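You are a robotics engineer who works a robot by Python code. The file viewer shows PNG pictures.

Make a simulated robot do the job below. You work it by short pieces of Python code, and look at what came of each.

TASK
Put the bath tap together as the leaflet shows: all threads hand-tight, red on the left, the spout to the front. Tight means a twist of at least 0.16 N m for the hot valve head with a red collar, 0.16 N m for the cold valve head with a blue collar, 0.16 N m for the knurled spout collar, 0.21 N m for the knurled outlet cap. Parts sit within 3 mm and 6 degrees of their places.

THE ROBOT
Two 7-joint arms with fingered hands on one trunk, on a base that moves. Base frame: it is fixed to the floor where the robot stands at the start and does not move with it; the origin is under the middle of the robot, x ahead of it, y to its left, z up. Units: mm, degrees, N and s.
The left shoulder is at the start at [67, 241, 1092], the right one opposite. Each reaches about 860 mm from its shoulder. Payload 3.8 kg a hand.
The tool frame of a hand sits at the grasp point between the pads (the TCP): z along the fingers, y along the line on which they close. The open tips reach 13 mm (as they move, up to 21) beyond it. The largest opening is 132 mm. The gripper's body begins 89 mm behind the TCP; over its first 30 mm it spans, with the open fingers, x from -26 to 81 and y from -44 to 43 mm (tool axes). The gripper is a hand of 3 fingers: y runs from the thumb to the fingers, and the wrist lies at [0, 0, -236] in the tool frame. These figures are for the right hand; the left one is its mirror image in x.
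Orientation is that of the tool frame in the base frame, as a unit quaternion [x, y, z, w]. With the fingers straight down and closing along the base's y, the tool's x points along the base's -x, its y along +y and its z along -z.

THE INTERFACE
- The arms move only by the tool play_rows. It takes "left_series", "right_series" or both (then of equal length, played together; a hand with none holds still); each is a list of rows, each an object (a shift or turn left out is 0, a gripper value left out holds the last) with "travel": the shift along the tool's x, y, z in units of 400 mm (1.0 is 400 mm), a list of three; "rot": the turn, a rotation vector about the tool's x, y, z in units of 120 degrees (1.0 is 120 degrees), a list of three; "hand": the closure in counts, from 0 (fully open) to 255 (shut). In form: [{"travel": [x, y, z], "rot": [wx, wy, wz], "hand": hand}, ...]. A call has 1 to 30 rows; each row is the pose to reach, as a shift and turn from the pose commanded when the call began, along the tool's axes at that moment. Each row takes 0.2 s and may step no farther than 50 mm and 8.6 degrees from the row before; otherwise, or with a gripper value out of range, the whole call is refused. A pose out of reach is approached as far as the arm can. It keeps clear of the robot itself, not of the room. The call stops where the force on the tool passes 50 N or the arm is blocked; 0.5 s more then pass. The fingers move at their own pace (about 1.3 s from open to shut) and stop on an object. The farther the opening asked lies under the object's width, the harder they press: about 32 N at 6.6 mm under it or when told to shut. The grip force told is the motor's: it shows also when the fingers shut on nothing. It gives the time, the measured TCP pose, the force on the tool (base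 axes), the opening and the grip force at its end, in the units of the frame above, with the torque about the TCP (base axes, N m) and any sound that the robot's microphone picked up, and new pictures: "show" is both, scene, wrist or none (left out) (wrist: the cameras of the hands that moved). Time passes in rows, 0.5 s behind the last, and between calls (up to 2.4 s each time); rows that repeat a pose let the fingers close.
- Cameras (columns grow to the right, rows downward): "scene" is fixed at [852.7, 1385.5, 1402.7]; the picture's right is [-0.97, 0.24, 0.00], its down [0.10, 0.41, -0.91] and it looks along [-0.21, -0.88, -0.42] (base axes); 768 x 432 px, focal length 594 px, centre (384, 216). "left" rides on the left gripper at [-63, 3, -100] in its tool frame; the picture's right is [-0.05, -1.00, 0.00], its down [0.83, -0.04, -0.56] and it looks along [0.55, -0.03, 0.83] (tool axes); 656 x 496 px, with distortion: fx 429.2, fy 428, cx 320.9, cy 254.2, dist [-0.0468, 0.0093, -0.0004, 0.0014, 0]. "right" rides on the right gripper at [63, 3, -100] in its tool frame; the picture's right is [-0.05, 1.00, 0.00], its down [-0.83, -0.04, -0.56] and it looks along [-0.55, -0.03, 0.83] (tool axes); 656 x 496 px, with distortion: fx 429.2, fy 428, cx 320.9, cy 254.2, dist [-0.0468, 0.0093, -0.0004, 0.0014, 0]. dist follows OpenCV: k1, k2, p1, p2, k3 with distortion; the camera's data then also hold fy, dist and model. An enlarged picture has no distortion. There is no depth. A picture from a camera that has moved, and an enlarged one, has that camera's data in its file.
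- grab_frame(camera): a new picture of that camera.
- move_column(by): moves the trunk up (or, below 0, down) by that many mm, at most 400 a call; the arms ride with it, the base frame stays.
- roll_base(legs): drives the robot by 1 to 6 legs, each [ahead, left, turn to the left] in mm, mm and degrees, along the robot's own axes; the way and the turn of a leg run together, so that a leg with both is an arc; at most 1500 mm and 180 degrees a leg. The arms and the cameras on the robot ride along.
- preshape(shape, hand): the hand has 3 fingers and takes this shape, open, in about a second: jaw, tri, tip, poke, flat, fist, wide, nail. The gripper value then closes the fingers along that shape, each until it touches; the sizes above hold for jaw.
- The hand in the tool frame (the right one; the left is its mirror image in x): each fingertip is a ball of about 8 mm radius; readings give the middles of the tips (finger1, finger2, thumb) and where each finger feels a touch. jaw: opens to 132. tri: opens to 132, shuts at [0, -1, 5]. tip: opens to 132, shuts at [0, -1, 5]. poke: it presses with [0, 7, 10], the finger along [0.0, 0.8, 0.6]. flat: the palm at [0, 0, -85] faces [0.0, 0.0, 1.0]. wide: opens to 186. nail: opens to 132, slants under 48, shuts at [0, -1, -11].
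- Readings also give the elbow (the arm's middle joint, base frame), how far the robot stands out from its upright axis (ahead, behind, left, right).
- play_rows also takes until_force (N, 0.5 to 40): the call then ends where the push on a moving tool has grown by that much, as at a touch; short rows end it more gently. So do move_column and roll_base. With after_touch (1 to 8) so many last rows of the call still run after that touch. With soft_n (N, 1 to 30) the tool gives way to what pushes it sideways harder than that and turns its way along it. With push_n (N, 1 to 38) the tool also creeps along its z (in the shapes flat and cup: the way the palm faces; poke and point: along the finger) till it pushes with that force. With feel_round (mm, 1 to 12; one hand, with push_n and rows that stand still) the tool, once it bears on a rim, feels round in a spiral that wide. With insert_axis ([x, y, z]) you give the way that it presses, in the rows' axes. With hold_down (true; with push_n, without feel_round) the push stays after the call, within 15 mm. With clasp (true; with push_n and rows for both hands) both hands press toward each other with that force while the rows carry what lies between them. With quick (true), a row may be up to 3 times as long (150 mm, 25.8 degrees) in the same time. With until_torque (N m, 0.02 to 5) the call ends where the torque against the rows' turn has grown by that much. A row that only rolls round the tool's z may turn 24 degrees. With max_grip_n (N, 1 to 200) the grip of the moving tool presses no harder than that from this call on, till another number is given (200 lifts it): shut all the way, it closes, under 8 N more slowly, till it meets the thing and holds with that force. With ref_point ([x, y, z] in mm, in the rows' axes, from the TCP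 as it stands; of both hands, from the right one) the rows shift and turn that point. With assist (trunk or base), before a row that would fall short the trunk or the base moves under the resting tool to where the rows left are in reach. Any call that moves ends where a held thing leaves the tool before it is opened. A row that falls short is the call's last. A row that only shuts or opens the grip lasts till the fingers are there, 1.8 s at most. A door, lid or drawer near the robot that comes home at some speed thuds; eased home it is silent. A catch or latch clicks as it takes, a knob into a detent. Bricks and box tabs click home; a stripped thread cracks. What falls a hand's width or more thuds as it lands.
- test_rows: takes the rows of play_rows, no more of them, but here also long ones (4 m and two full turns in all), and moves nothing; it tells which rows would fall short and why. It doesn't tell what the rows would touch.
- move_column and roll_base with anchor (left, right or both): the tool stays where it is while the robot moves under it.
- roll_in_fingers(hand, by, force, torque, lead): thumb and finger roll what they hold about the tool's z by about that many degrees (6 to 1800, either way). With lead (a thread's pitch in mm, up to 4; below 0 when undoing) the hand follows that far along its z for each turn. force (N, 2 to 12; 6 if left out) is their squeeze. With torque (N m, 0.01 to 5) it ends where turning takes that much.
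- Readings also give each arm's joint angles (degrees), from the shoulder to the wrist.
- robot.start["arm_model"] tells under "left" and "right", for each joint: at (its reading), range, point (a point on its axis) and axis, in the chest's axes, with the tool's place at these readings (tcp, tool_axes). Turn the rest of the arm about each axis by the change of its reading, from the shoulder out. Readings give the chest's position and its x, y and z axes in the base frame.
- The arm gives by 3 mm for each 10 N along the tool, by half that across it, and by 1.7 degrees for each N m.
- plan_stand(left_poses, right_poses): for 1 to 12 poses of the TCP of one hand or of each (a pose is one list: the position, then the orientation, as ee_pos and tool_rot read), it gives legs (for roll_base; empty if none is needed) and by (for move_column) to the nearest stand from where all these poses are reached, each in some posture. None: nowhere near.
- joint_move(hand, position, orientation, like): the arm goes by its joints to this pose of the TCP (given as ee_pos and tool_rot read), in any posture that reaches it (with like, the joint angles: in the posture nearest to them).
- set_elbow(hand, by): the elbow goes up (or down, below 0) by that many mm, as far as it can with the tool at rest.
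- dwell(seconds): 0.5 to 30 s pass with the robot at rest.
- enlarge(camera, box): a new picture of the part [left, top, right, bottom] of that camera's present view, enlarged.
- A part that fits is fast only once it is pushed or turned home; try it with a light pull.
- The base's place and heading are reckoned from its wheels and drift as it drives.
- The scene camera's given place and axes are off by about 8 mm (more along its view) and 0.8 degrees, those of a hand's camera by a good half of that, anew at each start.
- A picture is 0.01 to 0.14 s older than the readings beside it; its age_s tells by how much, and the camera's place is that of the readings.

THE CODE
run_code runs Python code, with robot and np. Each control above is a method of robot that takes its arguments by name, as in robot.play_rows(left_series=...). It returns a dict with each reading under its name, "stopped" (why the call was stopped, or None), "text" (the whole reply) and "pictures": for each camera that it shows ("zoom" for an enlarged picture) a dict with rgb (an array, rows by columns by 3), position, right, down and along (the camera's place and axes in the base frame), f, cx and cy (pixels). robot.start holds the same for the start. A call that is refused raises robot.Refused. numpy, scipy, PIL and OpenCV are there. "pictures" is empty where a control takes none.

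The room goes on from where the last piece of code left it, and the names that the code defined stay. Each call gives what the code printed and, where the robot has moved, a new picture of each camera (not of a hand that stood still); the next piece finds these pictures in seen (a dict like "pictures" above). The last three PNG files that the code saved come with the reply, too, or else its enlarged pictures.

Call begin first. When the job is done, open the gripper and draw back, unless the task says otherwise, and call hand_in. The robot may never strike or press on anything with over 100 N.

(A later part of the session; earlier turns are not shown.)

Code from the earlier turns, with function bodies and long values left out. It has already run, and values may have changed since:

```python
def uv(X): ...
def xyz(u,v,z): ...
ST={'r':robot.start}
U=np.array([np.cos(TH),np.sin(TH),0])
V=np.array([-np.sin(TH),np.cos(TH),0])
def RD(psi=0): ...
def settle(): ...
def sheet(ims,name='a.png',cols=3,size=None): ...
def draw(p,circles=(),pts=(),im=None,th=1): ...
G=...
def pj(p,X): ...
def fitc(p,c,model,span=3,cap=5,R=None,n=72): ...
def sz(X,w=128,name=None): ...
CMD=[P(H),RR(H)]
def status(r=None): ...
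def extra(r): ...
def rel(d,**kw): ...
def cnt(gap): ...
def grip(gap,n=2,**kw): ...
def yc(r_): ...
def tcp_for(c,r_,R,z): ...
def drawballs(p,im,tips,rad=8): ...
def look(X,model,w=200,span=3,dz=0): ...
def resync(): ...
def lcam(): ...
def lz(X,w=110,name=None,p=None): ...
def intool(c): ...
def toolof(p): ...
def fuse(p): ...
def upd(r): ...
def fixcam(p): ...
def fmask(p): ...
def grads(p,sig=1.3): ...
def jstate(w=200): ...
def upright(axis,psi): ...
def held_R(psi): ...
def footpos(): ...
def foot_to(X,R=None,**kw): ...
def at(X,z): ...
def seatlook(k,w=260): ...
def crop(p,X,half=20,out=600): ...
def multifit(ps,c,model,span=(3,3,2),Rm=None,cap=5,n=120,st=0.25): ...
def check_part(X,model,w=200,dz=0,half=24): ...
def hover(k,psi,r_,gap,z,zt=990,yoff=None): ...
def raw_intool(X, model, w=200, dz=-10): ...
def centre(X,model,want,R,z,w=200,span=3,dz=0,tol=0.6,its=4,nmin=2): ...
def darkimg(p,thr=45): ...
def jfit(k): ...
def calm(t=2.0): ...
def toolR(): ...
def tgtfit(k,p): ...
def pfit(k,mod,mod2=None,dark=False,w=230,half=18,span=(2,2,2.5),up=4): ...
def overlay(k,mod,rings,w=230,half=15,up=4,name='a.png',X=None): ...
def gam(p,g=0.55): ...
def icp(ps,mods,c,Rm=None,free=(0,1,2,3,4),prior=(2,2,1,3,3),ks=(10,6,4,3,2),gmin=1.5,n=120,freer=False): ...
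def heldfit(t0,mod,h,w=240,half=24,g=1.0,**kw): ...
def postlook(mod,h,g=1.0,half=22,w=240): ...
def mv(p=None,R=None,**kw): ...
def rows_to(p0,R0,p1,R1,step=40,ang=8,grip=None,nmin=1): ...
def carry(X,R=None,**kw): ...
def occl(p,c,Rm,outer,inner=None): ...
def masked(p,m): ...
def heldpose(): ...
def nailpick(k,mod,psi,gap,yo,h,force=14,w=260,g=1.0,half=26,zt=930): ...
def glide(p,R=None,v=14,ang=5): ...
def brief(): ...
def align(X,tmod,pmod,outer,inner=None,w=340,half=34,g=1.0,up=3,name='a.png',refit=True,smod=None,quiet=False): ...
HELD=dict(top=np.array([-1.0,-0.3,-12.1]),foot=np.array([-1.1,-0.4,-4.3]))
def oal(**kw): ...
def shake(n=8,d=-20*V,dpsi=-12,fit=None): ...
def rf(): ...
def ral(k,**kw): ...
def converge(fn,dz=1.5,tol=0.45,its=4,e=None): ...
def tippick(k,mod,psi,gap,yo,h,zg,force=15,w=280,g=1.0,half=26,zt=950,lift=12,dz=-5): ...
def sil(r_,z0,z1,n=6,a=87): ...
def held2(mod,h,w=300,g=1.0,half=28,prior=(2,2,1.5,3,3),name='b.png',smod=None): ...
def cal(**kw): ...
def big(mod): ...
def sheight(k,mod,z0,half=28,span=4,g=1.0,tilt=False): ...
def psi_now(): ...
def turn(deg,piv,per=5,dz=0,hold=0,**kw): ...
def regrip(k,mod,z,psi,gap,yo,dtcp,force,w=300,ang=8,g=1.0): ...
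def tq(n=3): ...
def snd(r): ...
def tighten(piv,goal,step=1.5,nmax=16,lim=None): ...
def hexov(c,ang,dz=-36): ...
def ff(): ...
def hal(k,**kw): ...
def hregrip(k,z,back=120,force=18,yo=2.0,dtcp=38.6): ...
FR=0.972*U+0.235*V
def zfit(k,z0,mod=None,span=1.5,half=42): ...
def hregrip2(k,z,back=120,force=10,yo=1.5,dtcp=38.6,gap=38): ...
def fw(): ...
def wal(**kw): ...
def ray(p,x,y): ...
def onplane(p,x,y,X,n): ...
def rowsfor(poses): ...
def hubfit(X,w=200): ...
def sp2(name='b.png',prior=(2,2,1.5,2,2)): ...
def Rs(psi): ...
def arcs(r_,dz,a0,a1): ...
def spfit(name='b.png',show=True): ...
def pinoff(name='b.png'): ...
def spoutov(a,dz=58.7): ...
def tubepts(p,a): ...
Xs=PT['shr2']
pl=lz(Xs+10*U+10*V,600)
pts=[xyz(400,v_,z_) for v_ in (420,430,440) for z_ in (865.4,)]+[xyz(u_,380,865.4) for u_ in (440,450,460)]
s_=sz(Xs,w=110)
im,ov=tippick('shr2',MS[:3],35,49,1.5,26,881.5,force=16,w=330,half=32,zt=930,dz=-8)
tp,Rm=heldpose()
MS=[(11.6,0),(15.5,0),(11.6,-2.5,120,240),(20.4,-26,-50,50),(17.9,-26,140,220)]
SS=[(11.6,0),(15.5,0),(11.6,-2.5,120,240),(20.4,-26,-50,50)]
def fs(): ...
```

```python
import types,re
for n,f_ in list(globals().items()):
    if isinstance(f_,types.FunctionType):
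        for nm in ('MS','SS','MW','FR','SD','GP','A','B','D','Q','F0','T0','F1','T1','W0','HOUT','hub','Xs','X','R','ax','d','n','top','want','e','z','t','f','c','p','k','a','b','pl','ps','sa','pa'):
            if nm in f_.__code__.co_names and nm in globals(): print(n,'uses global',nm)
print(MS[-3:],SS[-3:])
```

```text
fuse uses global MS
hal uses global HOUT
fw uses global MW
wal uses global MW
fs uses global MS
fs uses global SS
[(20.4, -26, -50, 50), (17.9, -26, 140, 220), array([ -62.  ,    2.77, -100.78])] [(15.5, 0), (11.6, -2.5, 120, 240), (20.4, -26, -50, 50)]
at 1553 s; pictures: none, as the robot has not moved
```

```python
MS=[]
MSH=[(11.6,0),(15.5,0),(11.6,-2.5,120,240),(20.3,-26,-50,50),(17.9,-26,140,220)]
SSH=[(11.6,0),(15.5,0),(11.6,-2.5,120,240),(20.3,-26,-50,50)]
def fs():
    t,f=held2(MSH,26,w=340,half=30,smod=SSH,prior=(2,2,1.5,4,4));HELD.update(top=t,foot=f)
shake(4,d=-25*U,dpsi=12,fit=fs)
carry(xyz(385,420,930),held_R(45),v=12);brief()
carry(xyz(392,480,982),held_R(55),v=12);brief();fs()
carry(at(G['hot'],981),held_R(55),v=12);calm(2);brief();fs()
print([l for l in ST['r']['text'].split('\n') if 'left_joint' in l or 'chest p' in l])
def sal(k,**kw): return align(G[k+'head'],THEAD,MSH,[(15.5,0),(20.3,-9),(20.3,-26)],[(11.6,0),(11.6,-2.5),(17.9,-26)],w=420,half=40,up=0,smod=SSH,**kw)
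THEAD=[(3.7,0),(11,-28,-150,150),(11,-36,-80,80),(15.6,-53.8,-60,60)]
e=sal('hot')
```

```text
t 1554 gap 32.0 grip 15.7 [[-12.5, 22.8, 4.7], [12.4, 24.8, 4.5], [0.4, -25.0, 4.4]] [[-9.6, 16.9, 5.1], [9.9, 18.7, 4.8], [1.0, -18.3, 4.6]]
t 1556 gap 32.0 grip 15.7 [[-12.5, 22.8, 4.7], [12.4, 24.8, 4.5], [0.4, -25.0, 4.4]] [[-9.6, 16.6, 5.0], [9.7, 19.2, 4.6], [1.2, -19.1, 4.6]]
held2 top [  1.56   1.35 -10.6 ] foot [ 0.95  0.78 15.39] world lean [ 1.94 -0.23] rms 0.46 found 0.93
t 1557 gap 32.0 grip 16.1 [[-12.5, 22.8, 4.7], [12.4, 24.8, 4.5], [0.4, -25.0, 4.4]] [[-8.4, 17.2, 4.3], [9.7, 18.7, 4.0], [1.1, -19.0, 4.5]]
t 1558 gap 32.0 grip 16.2 [[-12.5, 22.8, 4.7], [12.4, 24.8, 4.5], [0.4, -25.0, 4.4]] [[-8.9, 17.3, 5.3], [9.8, 18.9, 4.7], [1.5, -19.2, 4.2]]
held2 top [ 2.39  1.3  -9.45] foot [ 2.16  0.77 16.54] world lean [ 1.18 -0.64] rms 0.40 found 0.86
t 1560 gap 31.9 grip 15.4 [[-12.5, 22.8, 4.7], [12.4, 24.8, 4.5], [0.4, -25.0, 4.4]] [[-9.3, 17.4, 4.9], [9.9, 18.5, 5.4], [1.4, -19.2, 4.3]]
t 1563 gap 31.8 grip 16.6 [[-12.5, 22.8, 4.7], [12.4, 24.8, 4.5], [0.4, -25.0, 4.4]] [[-9.4, 17.2, 4.7], [9.4, 18.6, 4.6], [1.4, -19.0, 3.8]]
held2 top [  1.38   0.94 -10.81] foot [ 0.75  0.57 15.18] world lean [0.25 0.89] rms 0.51 found 0.92
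t 1567 gap 31.8 grip 15.6 [[-12.5, 22.8, 4.7], [12.4, 24.8, 4.5], [0.4, -25.0, 4.4]] [[-9.5, 17.6, 5.0], [10.1, 19.1, 5.2], [1.6, -18.9, 4.1]]
held2 top [  1.6    0.94 -10.54] foot [ 1.06  0.57 15.45] world lean [-0.03 -0.2 ] rms 0.46 found 0.92
['left_joint angles: [115.2, 51.3, -71.4, 109.0, -74.9, 91.8, 68.9]', 'chest position: [1149.4, 687.3, 1126.8]']
 in hand: shift [0.26 0.05 0.38] rms 0.32 found 0.91
 hand offset by the target [-0.16  0.67  0.  ] rms 0.19 found 0.42
 foot-target: model [0.05 0.14 6.51] left [0.11 0.95 6.14] both [-0.07  0.57  6.72] rms 0.45 found 0.92
at 1567 s; pictures: scene, left, b.png, a.png
```

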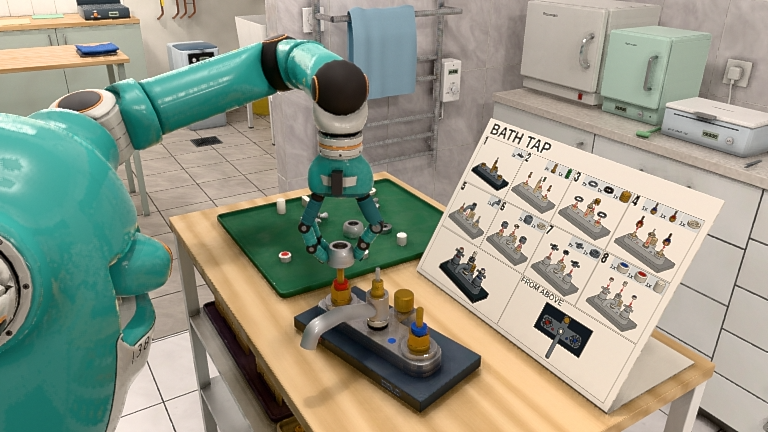

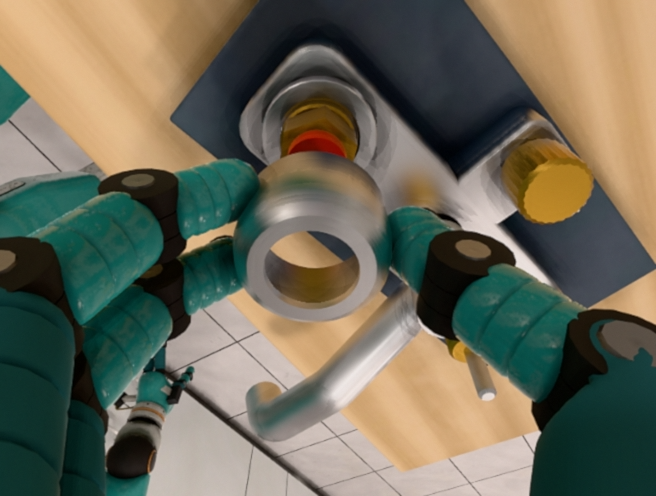

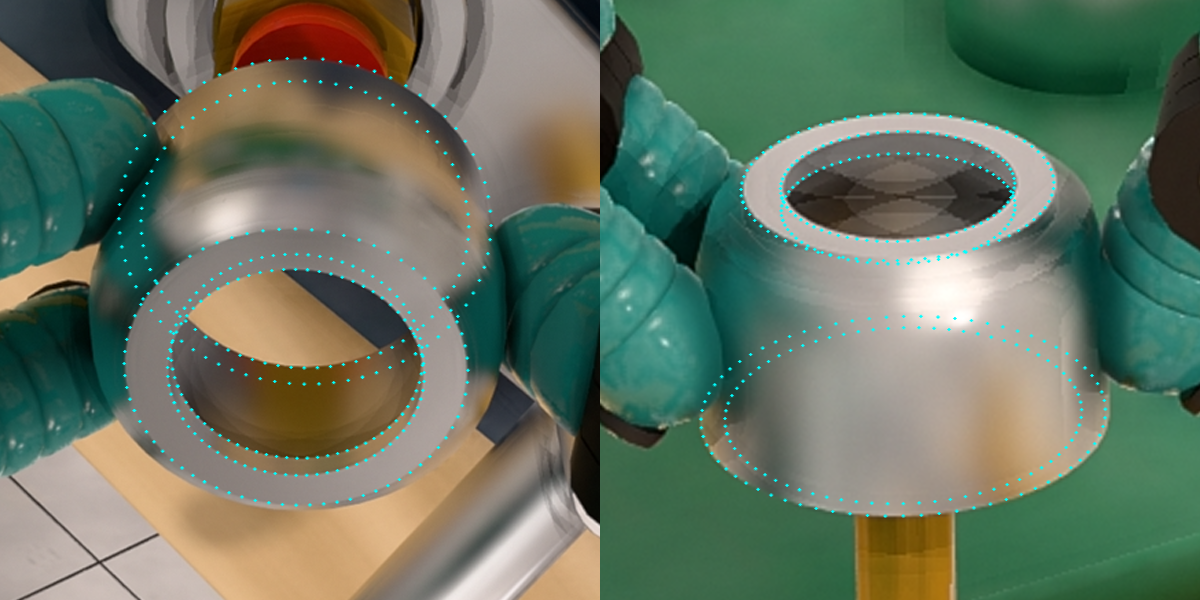

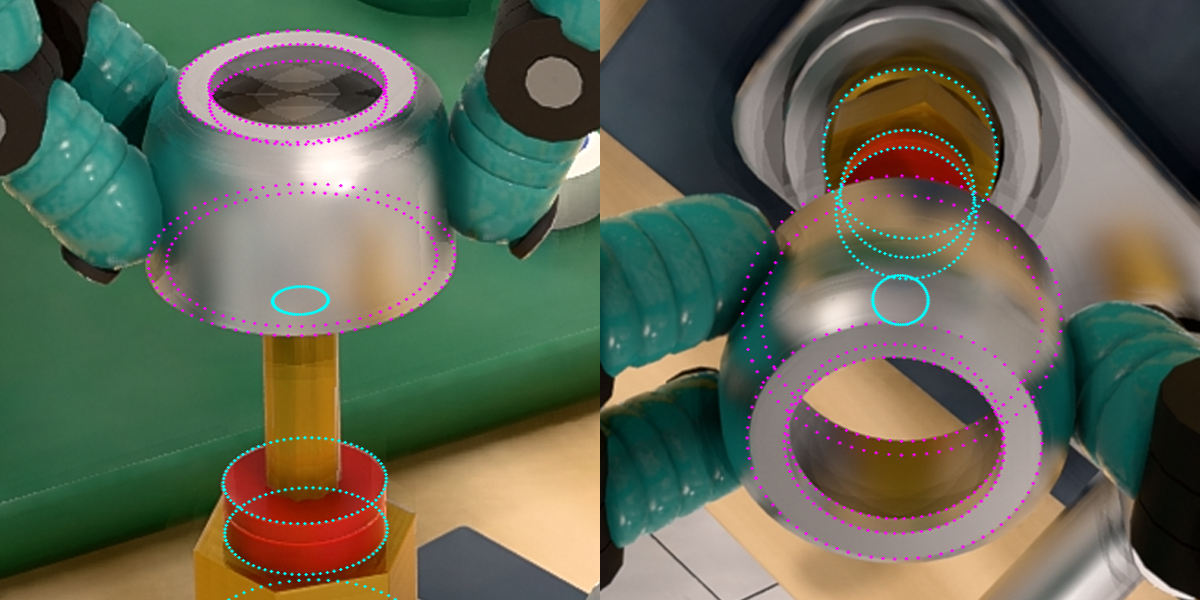

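```python
rel([-0.7*e[0],-0.7*e[1],0]);r=rel([0,0,-(e[2]+33)],step=3,until_force=3);print(status());assert not r['stopped'];settle()
THEAD2=[(3.7,0),(4.9,-1.2,90,270),(11,-28,100,260)]
def sal(k,**kw): return align(G[k+'head'],THEAD2,MSH,[(15.5,0),(20.3,-9),(20.3,-26)],[(11.6,0),(11.6,-2.5)],w=440,half=42,up=-22,smod=SSH,**kw)
e=converge(lambda:sal('hot'),dz=-33,tol=0.7,its=2)
r=rel([0,0,-(e[2]+49.3)],step=1.5,until_force=3);print(status());settle()
e=sal('hot');brief()
```

```text
tcp [397.19 543.7  956.  ] F [ 0.7  0.  -0.9] T [-0.01 -0.04  0.01] gap 31.8 grip 16.0 
 in hand: shift [0.27 0.01 0.38] rms 0.40 found 0.88
 hand offset by the target [0.09 0.76 0.  ] rms 0.40 found 0.55
 foot-target: model [  0.21  -0.71 -33.59] left [  0.51   0.14 -33.96] both [  0.21  -0.46 -33.03] rms 0.57 found 0.88
tcp [398.89 544.72 940.2 ] F [ 0.7 -0.1 -1. ] T [-0.03  0.01 -0.03] gap 31.8 grip 15.5 
 in hand: shift [0.29 0.01 0.43] rms 0.32 found 0.76
 hand offset by the target [0.82 2.51 0.  ] rms 0.51 found 0.94
 foot-target: model [  0.44  -0.85 -49.91] left [  1.45   1.82 -50.34] both [  1.5    1.89 -50.48] rms 0.52 found 0.62
t 1574 gap 31.8 grip 16.2 [[-12.5, 22.8, 4.7], [12.4, 24.8, 4.5], [0.4, -25.0, 4.4]] [[-8.7, 17.0, 5.2], [9.7, 18.2, 4.9], [1.5, -19.2, 4.0]]
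at 1574 s; pictures: scene, left, a.png
```

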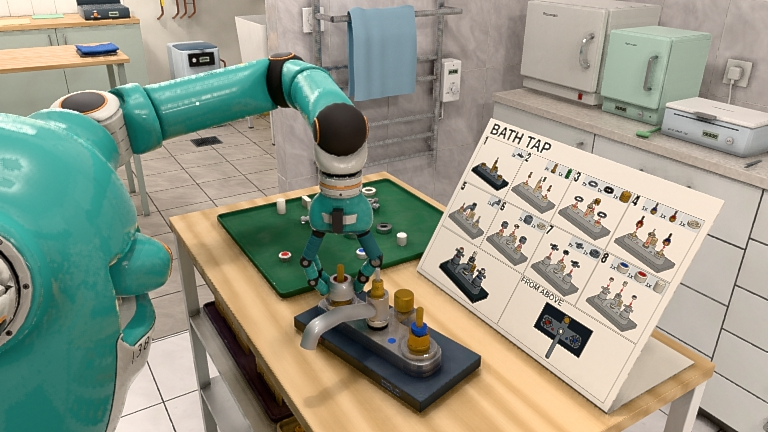

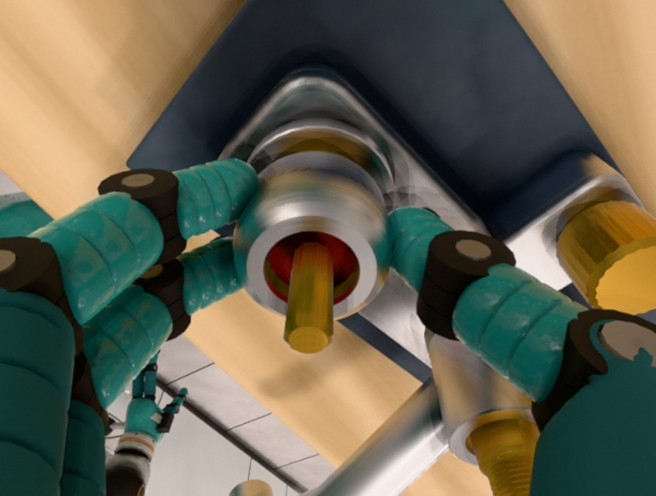

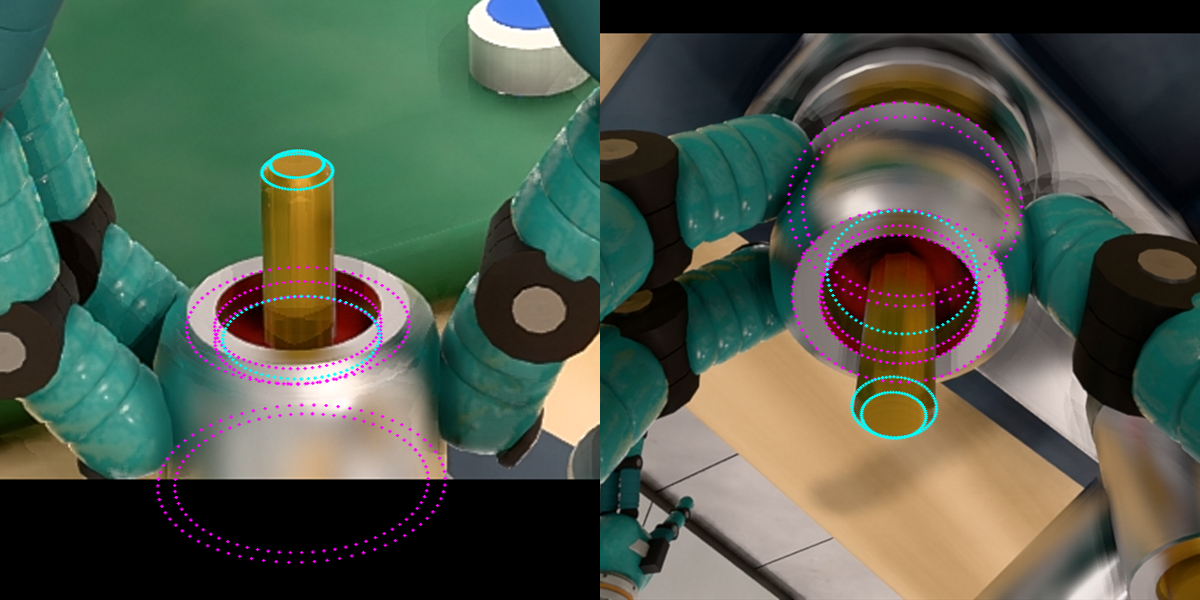

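```python
def holefit(k,name='a.png'):
    top,Rm=heldpose();p=gam(lz(top,240),0.6);s_=gam(sz(top,w=50),0.7)
    m=[(11.6,0,-150,150),(15.5,0,-150,150),(11.6,-2.5,115,150),(11.6,-2.5,210,245)]
    c,_,rms,fr=icp([p,s_],[m,m],top,Rm,free=(0,1,2),prior=(2,2,2,1,1),ks=(12,8,6,4,3,2))
    C=G[k+'head']-[0,0,28]
    q,sc=fitc(p,C,[(11,0,95,150),(11,0,210,265),(4.9,0,-70,70)],1.5)
    print('shroud top - collar top (both cams)',uv(c)-uv(C),'rms %.2f found %.2f'%(rms,fr),'| collar seen off',(uv(q)-uv(C))[:2],'sc %.2f'%sc)
    ov=[(c,11.6,(255,0,255),Rm),(c,15.5,(255,0,255),Rm),(C,11),(C,4.9)]
    sheet([crop(p,c,18),draw(crop(p,c,18),ov),crop(s_,c,18),draw(crop(s_,c,18),ov)],name,2);return c-C,q-C
d1,d2=holefit('hot')
```

```text
shroud top - collar top (both cams) [ 0.08 -0.87  4.36] rms 0.85 found 0.80 | collar seen off [-0.74 -1.49] sc 0.54
at 1574 s; pictures: a.png
```

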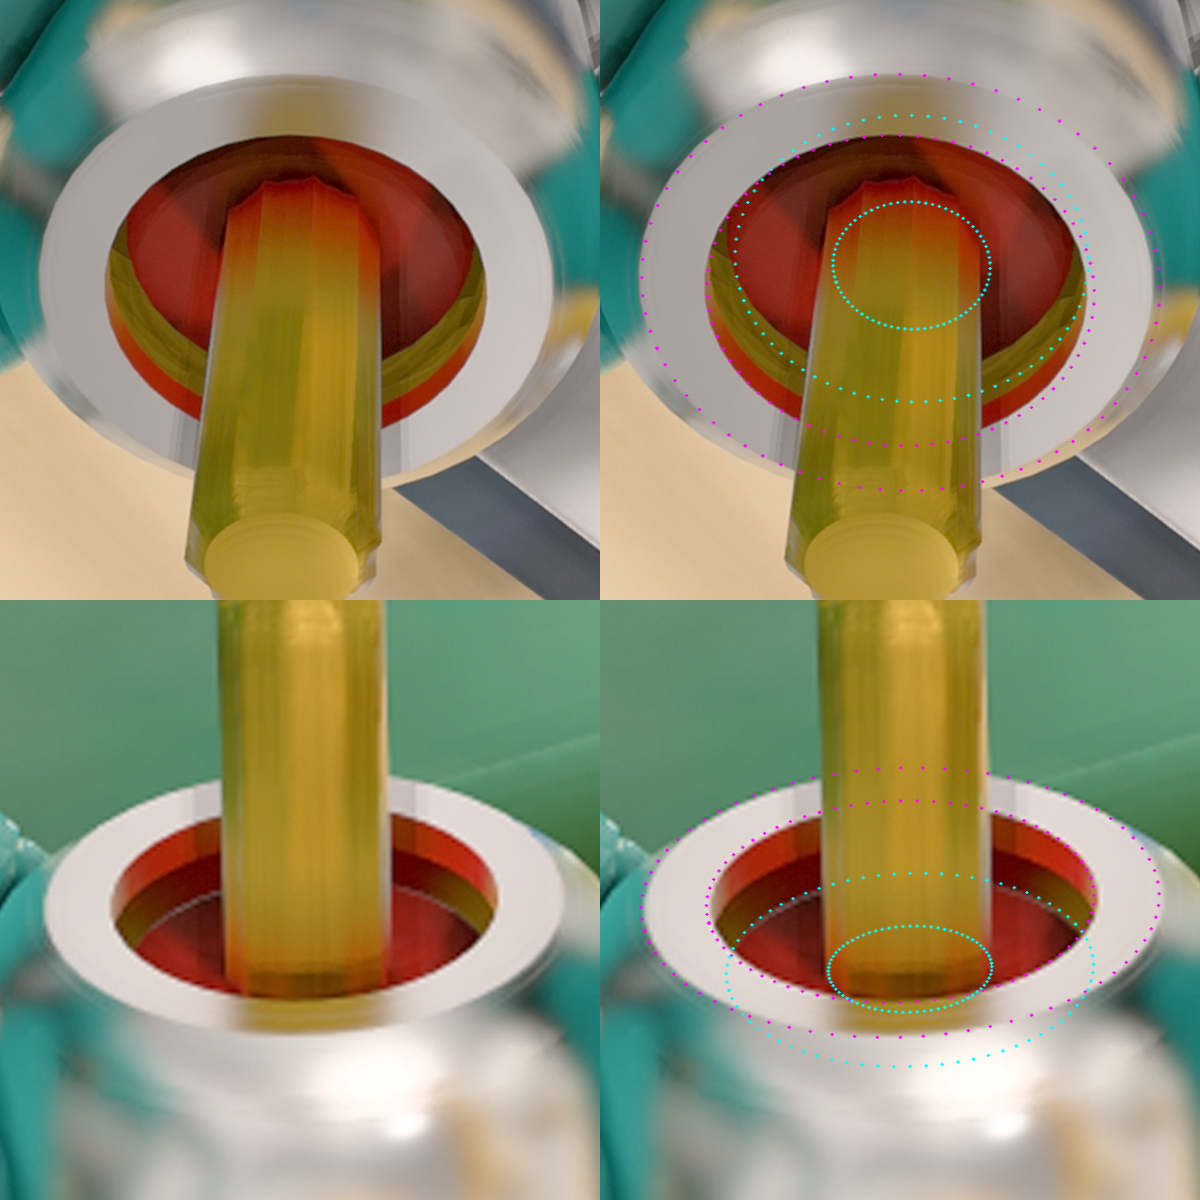

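```python
z0=CMD[0][2]
r=rel([0,0,-13],step=1.0,until_force=3);print(status(),'went %.1f'%(z0-CMD[0][2]));settle();brief()
X=at(G['hot'],935)
sheet([crop(sz(X),X,40),crop(lz(X+[0,0,8],420),X+[0,0,8],36)],'a.png',2)
```

```text
tcp [398.13 544.65 932.2 ] F [ 0.  -0.1  0.1] T [-0.03  0.    0.02] gap 31.9 grip 16.0 STOP: stopped in row 13 (left hand): the force on the tool changed by as much as was asked; the commanded pose now lies on the row's line, as far along as the tool got went 8.4
t 1578 gap 31.9 grip 16.3 [[-12.5, 22.8, 4.7], [12.4, 24.8, 4.5], [0.4, -25.0, 4.4]] [[-9.9, 16.9, 5.0], [9.8, 18.9, 5.1], [1.3, -18.7, 4.2]]
at 1578 s; pictures: scene, left, a.png
```

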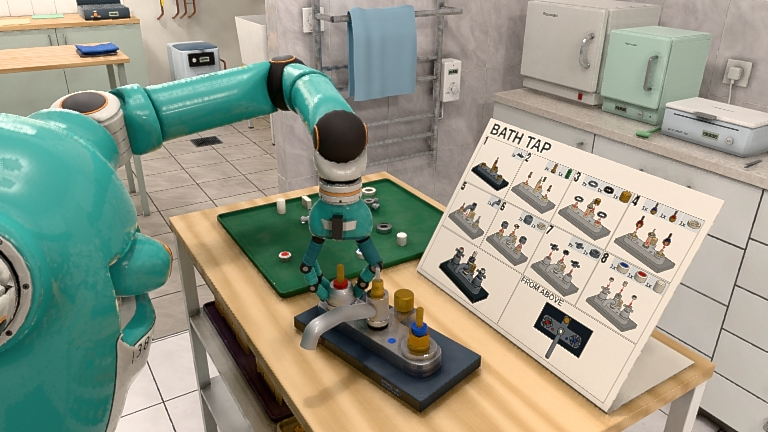

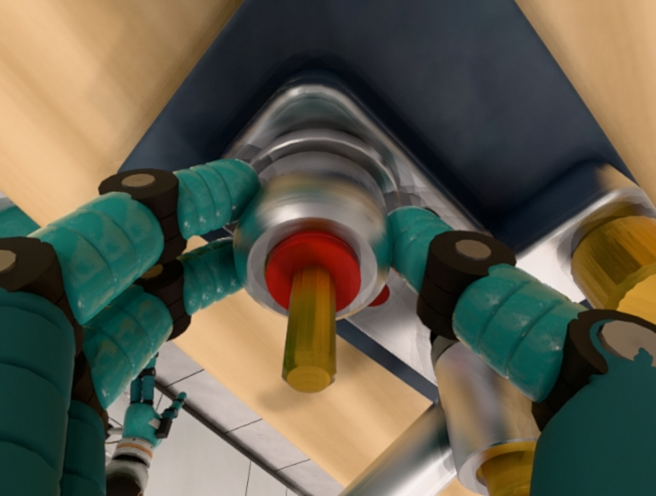

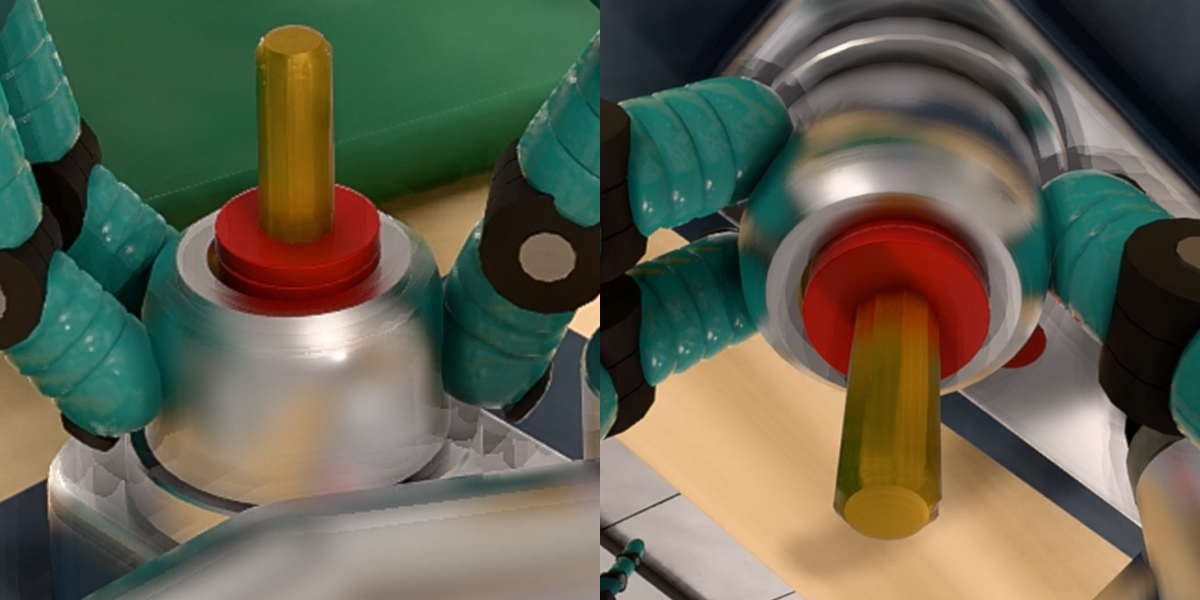

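```python
r=grip(44,3);print(status(),snd(r));calm(0.5)
mv(CMD[0]+[0,0,30],step=4,until_force=3);glide(at(CMD[0],998),v=14)
glide(xyz(370,450,998),RD(30),v=25)
z,i0=zfit('hot',942.4,mod=[(11.6,0,-110,110),(15.5,0,-120,120)],half=36)
glide(xyz(260,300,950),RD(0),v=25)
im,ov=tippick('shr1',MSH[:3],0,49,1.3,26,881.5,force=16,w=330,half=32,zt=930,dz=-8)
fs();shake(4,d=15*U,dpsi=-12,fit=fs)
sheet([i0,im],'a.png',2)
```

```text
tcp [398.13 544.65 932.1 ] F [0.7 0.6 0.6] T [-0.02  0.03  0.01] gap 43.6 grip 0.1  []
 top z 943.64 rms 0.72 found 0.82
 seen [231.53 284.64 892.02] score 0.82 in tool [-1.72  0.12 18.26]
 seen [231.44 283.79 892.02] score 0.83 in tool [-0.11  2.7  15.42]
 seen [231.9  284.21 892.02] score 0.83 in tool [ 0.77  1.48 16.02]
tcp [229.82 285.37 882.1 ] F [ 0.5 -1.   0.5] T [-0.02 -0.01 -0.02] gap 49.0 grip 0.1 
 seen [232.26 283.66 892.02] score 0.74 in tool [  1.42   1.96 -10.06]
 seen [232.61 284.81 892.02] score 0.75 in tool [  0.76   0.11 -10.42]
 seen [232.35 284.26 892.02] score 0.75 in tool [  0.12   1.02 -10.75]
tcp [231.34 284.87 880.1 ] F [ 0.7  0.2 -0.9] T [ 0.01 -0.04  0.01] gap 31.9 grip 13.8 
t 1599 gap 31.9 grip 13.8 [[-11.3, 23.4, 4.7], [12.3, 23.9, 4.3], [0.2, -23.8, 4.4]] [[-8.6, 19.0, 5.3], [8.6, 19.8, 5.0], [0.2, -19.5, 3.6]]
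tcp [232.09 286.52 892.8 ] F [-0.1 -0.2  0.1] T [ 0.01 -0.01  0.  ] gap 31.8 grip 16.2 
t 1600 gap 31.8 grip 16.2 [[-11.3, 23.4, 4.7], [12.3, 23.9, 4.3], [0.2, -23.8, 4.4]] [[-8.9, 19.0, 4.5], [7.6, 19.9, 4.5], [-0.3, -18.1, 4.2]]
held top [  0.07   1.33 -11.2 ] foot [-0.07  0.97 14.79] lean 0.8 rms 0.30 found 0.92
held2 top [ -0.05   1.31 -11.37] foot [-0.52  0.98 14.63] world lean [ 0.77 -0.63] rms 0.42 found 0.70
t 1601 gap 31.8 grip 15.9 [[-11.3, 23.4, 4.7], [12.3, 23.9, 4.3], [0.2, -23.8, 4.4]] [[-9.8, 19.0, 4.7], [7.9, 19.6, 4.4], [0.3, -18.7, 3.9]]
t 1603 gap 31.8 grip 15.6 [[-11.3, 23.4, 4.7], [12.3, 23.9, 4.3], [0.2, -23.8, 4.4]] [[-9.8, 19.0, 5.5], [7.8, 20.2, 4.5], [0.4, -17.8, 4.0]]
held2 top [ -0.33   1.34 -11.82] foot [-0.79  0.94 14.18] world lean [ 0.74 -0.79] rms 0.44 found 0.67
t 1604 gap 31.8 grip 15.9 [[-11.3, 23.4, 4.7], [12.3, 23.9, 4.3], [0.2, -23.8, 4.4]] [[-8.9, 18.7, 4.8], [8.0, 20.3, 5.3], [0.4, -17.5, 4.5]]
t 1606 gap 31.8 grip 16.4 [[-11.3, 23.4, 4.7], [12.3, 23.9, 4.3], [0.2, -23.8, 4.4]] [[-8.4, 19.2, 4.7], [7.9, 19.6, 5.6], [0.3, -18.1, 3.9]]
held2 top [  0.09   1.3  -11.15] foot [-0.33  1.06 14.84] world lean [ 0.71 -0.37] rms 0.51 found 0.68
at 1606 s; pictures: scene, left, b.png, a.png
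```

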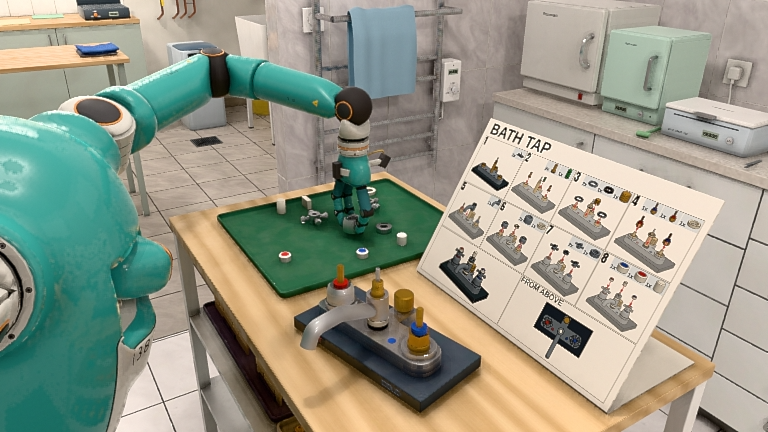

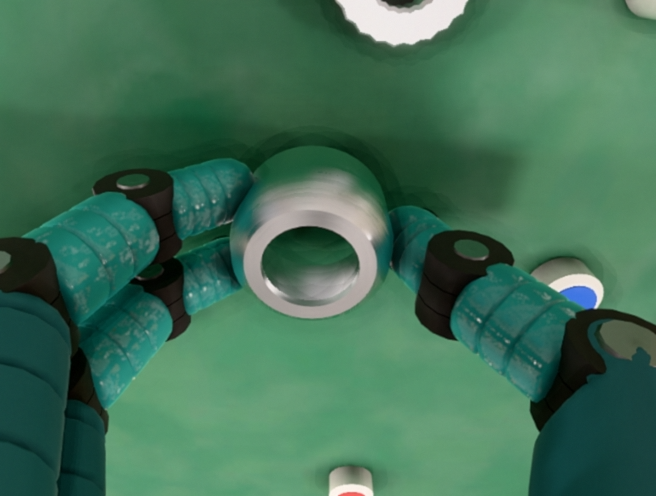

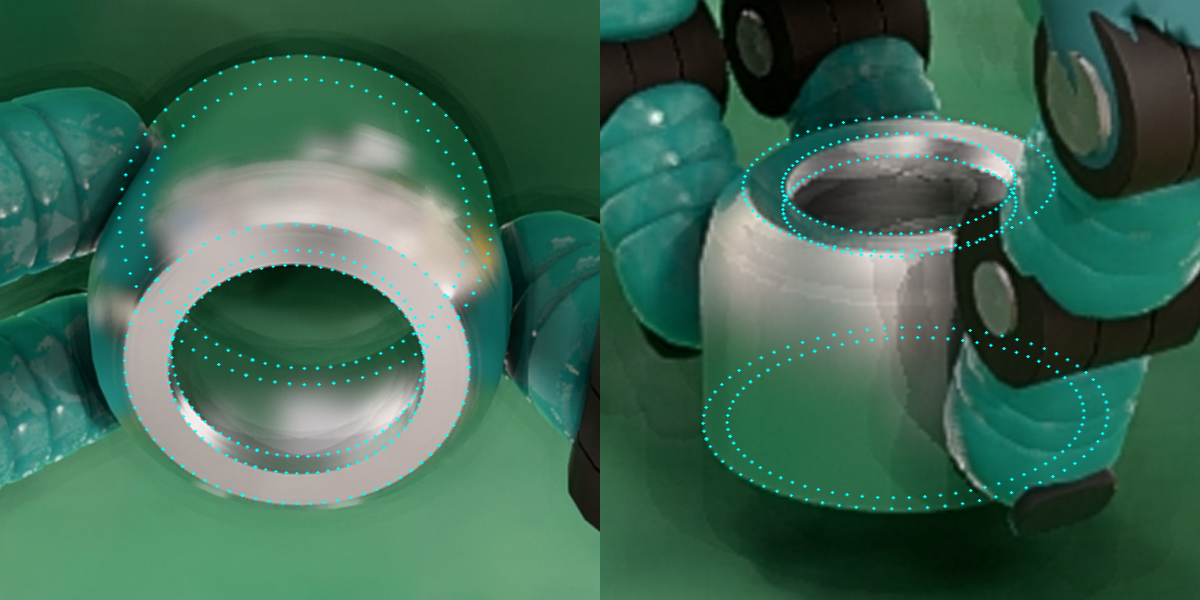

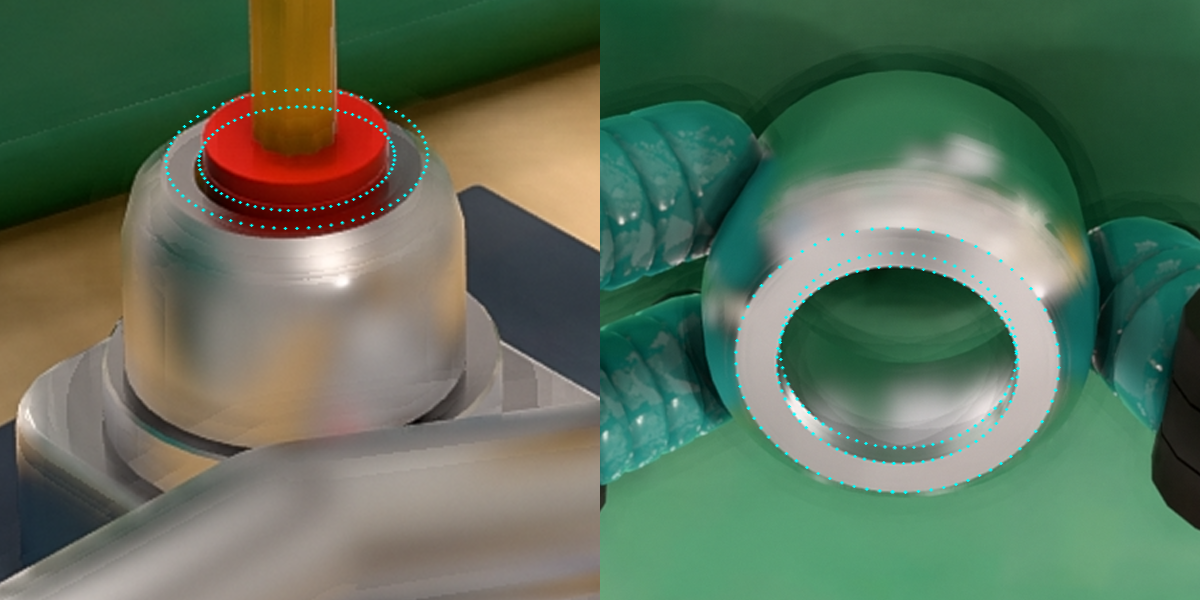

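```python
carry(at(footpos(),905),v=10)
carry(xyz(330,400,920),held_R(13.6),v=14);brief()
carry(xyz(420,480,986),held_R(13.6),v=14);brief()
carry(at(G['hot']+48*FR,986),v=14)
carry(at(G['cold']+48*FR,986),v=14);brief()
carry(footpos(),held_R(-100),ang=5);fs()
carry(at(G['cold'],982),held_R(-100),v=10);calm(2);brief();fs()
foot_to(at(G['cold'],981),held_R(-100));settle()
print([l for l in ST['r']['text'].split('\n') if 'left_joint' in l or 'chest p' in l])
def sal0(k,**kw): return align(G[k+'head'],THEAD,MSH,[(15.5,0),(20.3,-9),(20.3,-26)],[(11.6,0),(11.6,-2.5),(17.9,-26)],w=420,half=40,up=0,smod=SSH,**kw)
e=sal0('cold')
```

```text
t 1611 gap 31.8 grip 16.1 [[-11.3, 23.4, 4.7], [12.3, 23.9, 4.3], [0.2, -23.8, 4.4]] [[-8.9, 19.1, 5.1], [7.8, 20.4, 5.0], [-0.3, -18.2, 4.0]]
t 1615 gap 31.9 grip 15.9 [[-11.3, 23.4, 4.7], [12.3, 23.9, 4.3], [0.2, -23.8, 4.4]] [[-8.5, 17.9, 5.6], [8.5, 19.6, 4.9], [-0.4, -19.3, 4.1]]
t 1621 gap 32.2 grip 16.7 [[-11.3, 23.4, 4.7], [12.3, 23.9, 4.3], [0.2, -23.8, 4.4]] [[-8.2, 17.1, 4.4], [7.8, 19.5, 4.9], [0.0, -19.2, 4.8]]
held2 top [ -0.05   0.98 -11.73] foot [-0.68  0.82 14.26] world lean [ 0.1  -0.48] rms 0.56 found 0.68
t 1633 gap 32.2 grip 16.3 [[-11.3, 23.4, 4.7], [12.3, 23.9, 4.3], [0.2, -23.8, 4.4]] [[-8.9, 19.4, 5.6], [7.1, 20.0, 5.1], [0.3, -19.2, 4.1]]
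held2 top [  0.11   0.94 -11.38] foot [-0.48  0.88 14.61] world lean [0.14 0.18] rms 0.56 found 0.74
['left_joint angles: [118.5, 21.9, -68.7, 67.9, -85.0, 99.7, -97.6]', 'chest position: [1147.8, 686.5, 1125.4]']
 in hand: shift [-0.11  0.04 -0.27] rms 0.41 found 0.85
 hand offset by the target [ 0.01 -1.47  0.  ] rms 0.28 found 0.43
 foot-target: model [ 0.39 -0.28  5.83] left [ 0.4 -1.6  6.1] both [ 1.22 -0.02  8.81] rms 0.64 found 0.80
at 1634 s; pictures: scene, left, b.png, a.png
```

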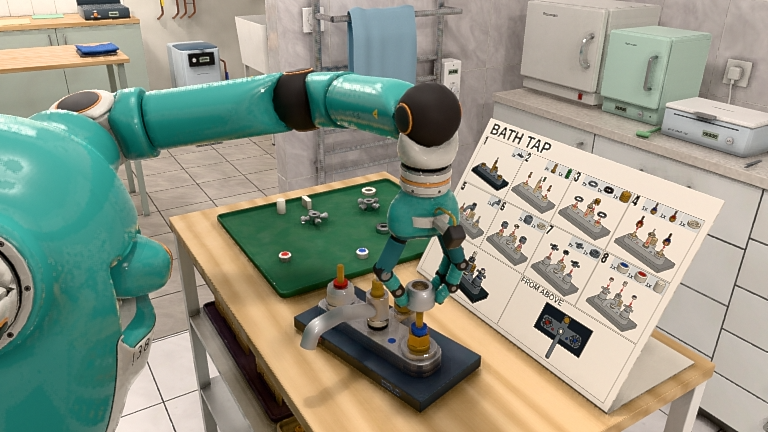

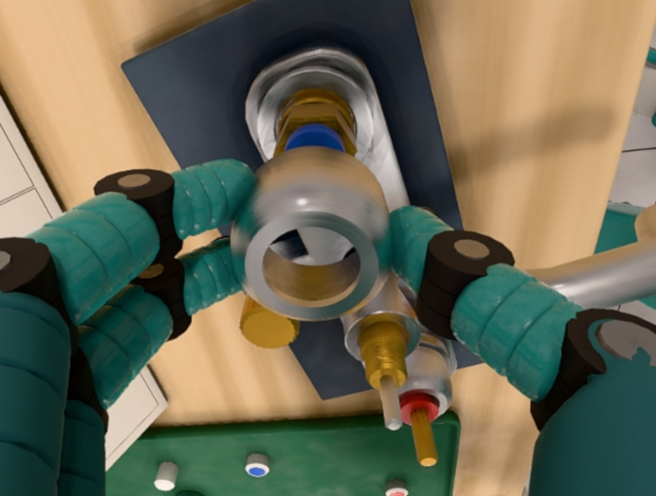

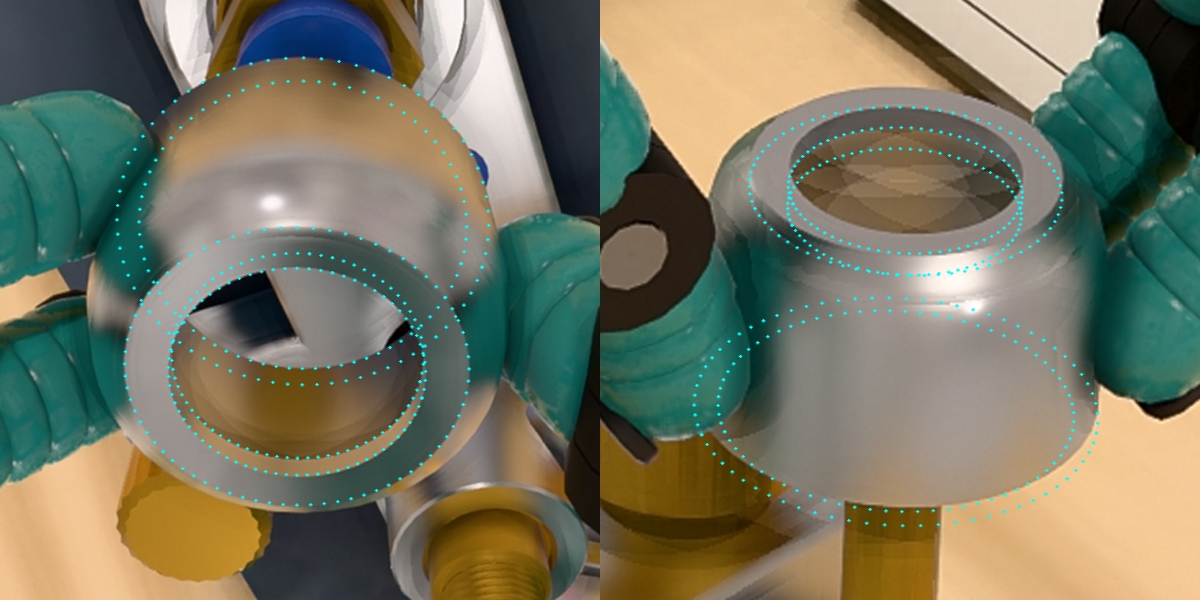

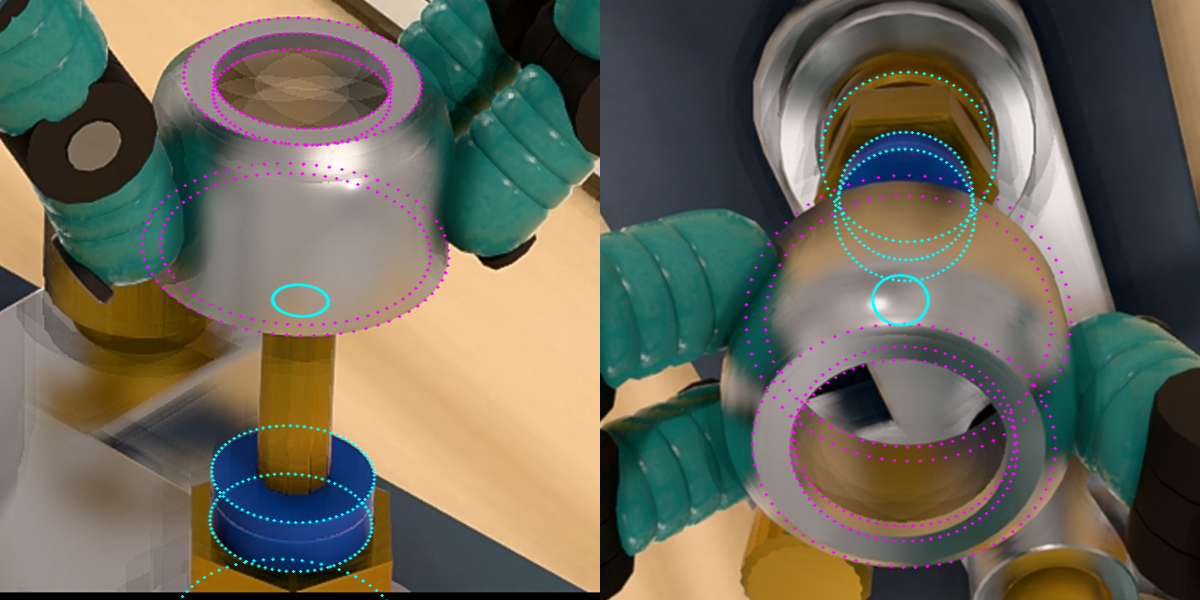

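```python
carry(at(G['cold'],984),held_R(-15),ang=6);carry(at(G['cold'],982),held_R(68),ang=6);calm(2);brief()
t,f=held2(MSH,26,w=340,half=30,smod=SSH,prior=(2,2,1.5,4,4));HELD.update(top=t,foot=f)
foot_to(at(G['cold'],981),held_R(68));settle()
e=converge(lambda:sal0('cold'),dz=6,tol=0.6,its=2)
r=rel([0,0,-(e[2]+33)],step=3,until_force=3);print(status());assert not r['stopped'];settle()
e=sal('cold')
```

```text
t 1646 gap 32.4 grip 15.8 [[-11.3, 23.4, 4.7], [12.3, 23.9, 4.3], [0.3, -23.3, 4.3]] [[-8.5, 17.7, 5.3], [8.1, 19.9, 4.9], [-0.7, -18.1, 4.5]]
held2 top [ -0.4    1.32 -12.29] foot [-0.98  0.85 13.7 ] world lean [ 0.95 -0.62] rms 0.64 found 0.85
 in hand: shift [0.32 0.02 0.47] rms 0.32 found 0.93
 hand offset by the target [-0.75  0.29  0.  ] rms 0.30 found 0.36
 foot-target: model [-0.59 -0.58  5.34] left [-1.05 -0.03  4.88] both [-1.52 -0.82  6.03] rms 0.63 found 0.91
 in hand: shift [0.31 0.03 0.45] rms 0.28 found 0.92
 hand offset by the target [-0.15  0.32  0.  ] rms 0.27 found 0.39
 foot-target: model [0.89 0.01 5.36] left [1.01 0.58 4.93] both [1.02 0.61 4.88] rms 0.44 found 0.78
 in hand: shift [0.32 0.02 0.46] rms 0.29 found 0.92
 hand offset by the target [-0.07  1.11  0.  ] rms 0.24 found 0.41
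 foot-target: model [-0.1  -0.37  6.65] left [0.09 1.01 6.2 ] both [-0.39  0.17  7.42] rms 0.64 found 0.91
tcp [361.87 697.97 953.8 ] F [ 0.8  0.5 -0.6] T [-0.02 -0.02 -0.02] gap 32.4 grip 16.1 
 in hand: shift [0.35 0.02 0.48] rms 0.36 found 0.88
 hand offset by the target [0.05 0.57 0.  ] rms 0.37 found 0.50
 foot-target: model [  0.08  -0.61 -34.11] left [  0.43   0.27 -34.58] both [  0.15  -0.55 -33.4 ] rms 0.65 found 0.87
at 1653 s; pictures: scene, left, b.png, a.png
```

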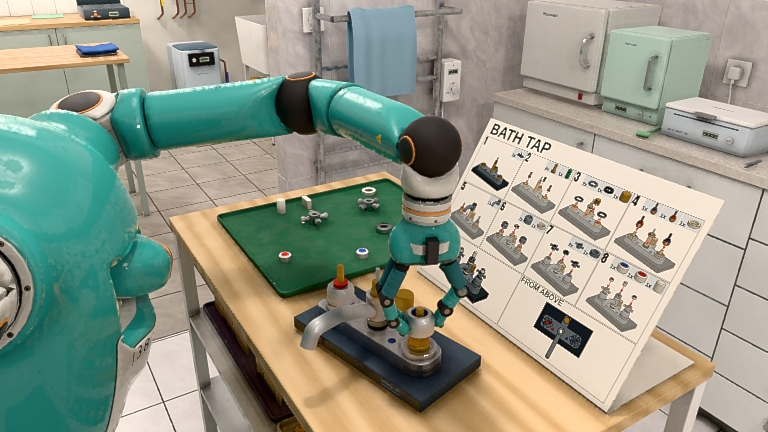

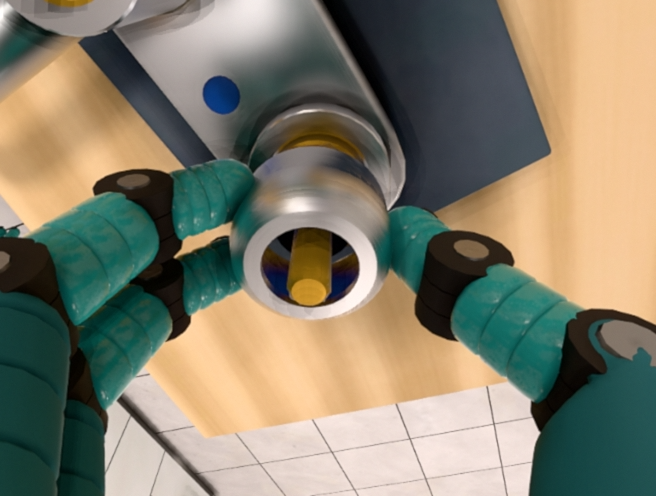

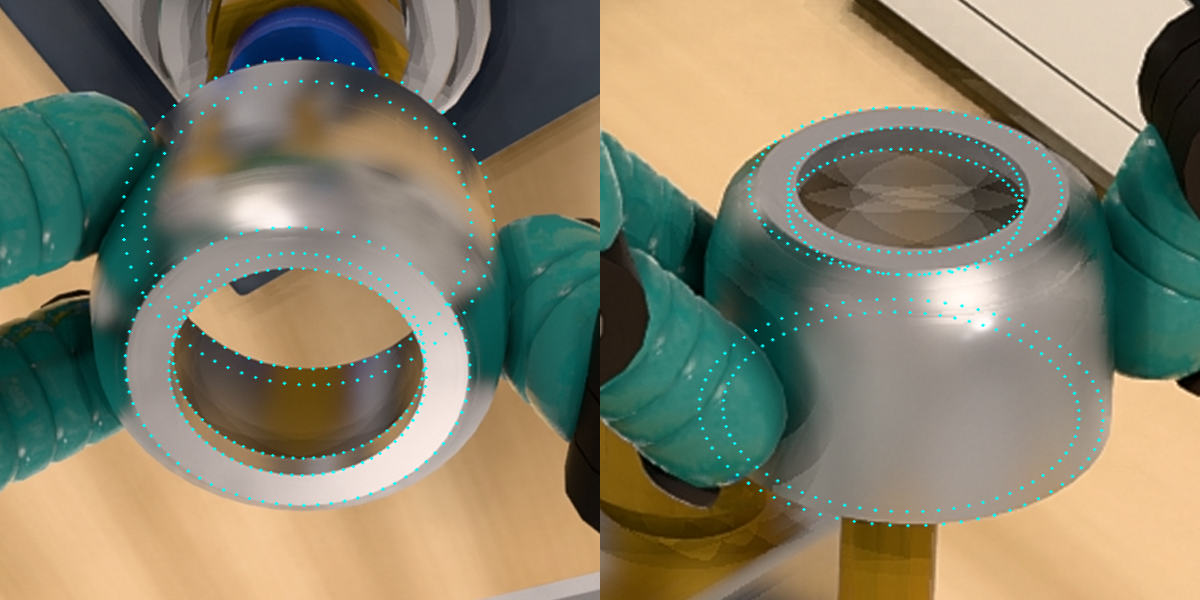

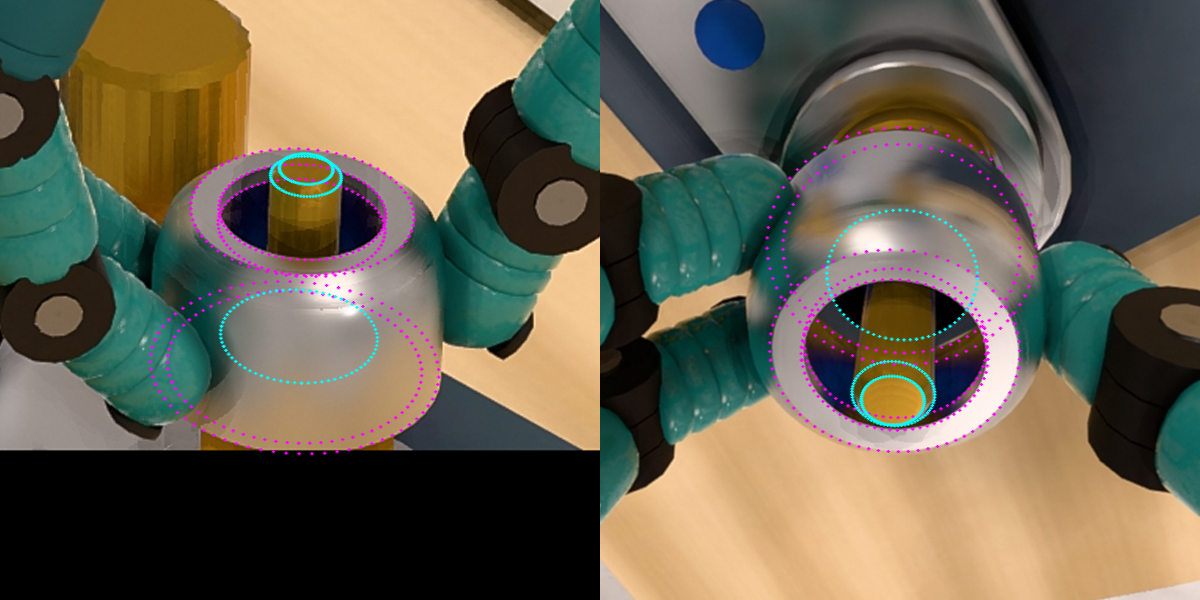

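```python
rel(0.3*V);z0=CMD[0][2]
r=rel([0,0,-16],step=1.5,until_force=3);print(status());assert not r['stopped']
r=rel([0,0,-13],step=1.0,until_force=3);print(status(),'went %.1f'%(z0-CMD[0][2]),'foot z %.1f'%footpos()[2]);settle();brief()
X=at(G['cold'],935)
sheet([crop(sz(X),X,40),crop(lz(X+[0,0,8],420),X+[0,0,8],36)],'a.png',2)
```

```text
tcp [360.68 696.57 941.1 ] F [ 0.1  0.  -1. ] T [ 0.   -0.01  0.01] gap 32.4 grip 16.4 
tcp [362.25 697.52 929.1 ] F [ 0.  -0.5  0. ] T [-0.02  0.03  0.  ] gap 32.7 grip 16.4 STOP: stopped in row 14 (left hand): the force on the tool changed by as much as was asked; the commanded pose now lies on the row's line, as far along as the tool got went 25.6 foot z 915.4
t 1660 gap 32.7 grip 16.0 [[-11.3, 23.4, 4.7], [12.3, 23.9, 4.3], [0.0, -24.4, 2.2]] [[-8.9, 18.9, 4.9], [8.0, 19.8, 4.6], [0.1, -17.7, 3.8]]
at 1660 s; pictures: scene, left, a.png
```

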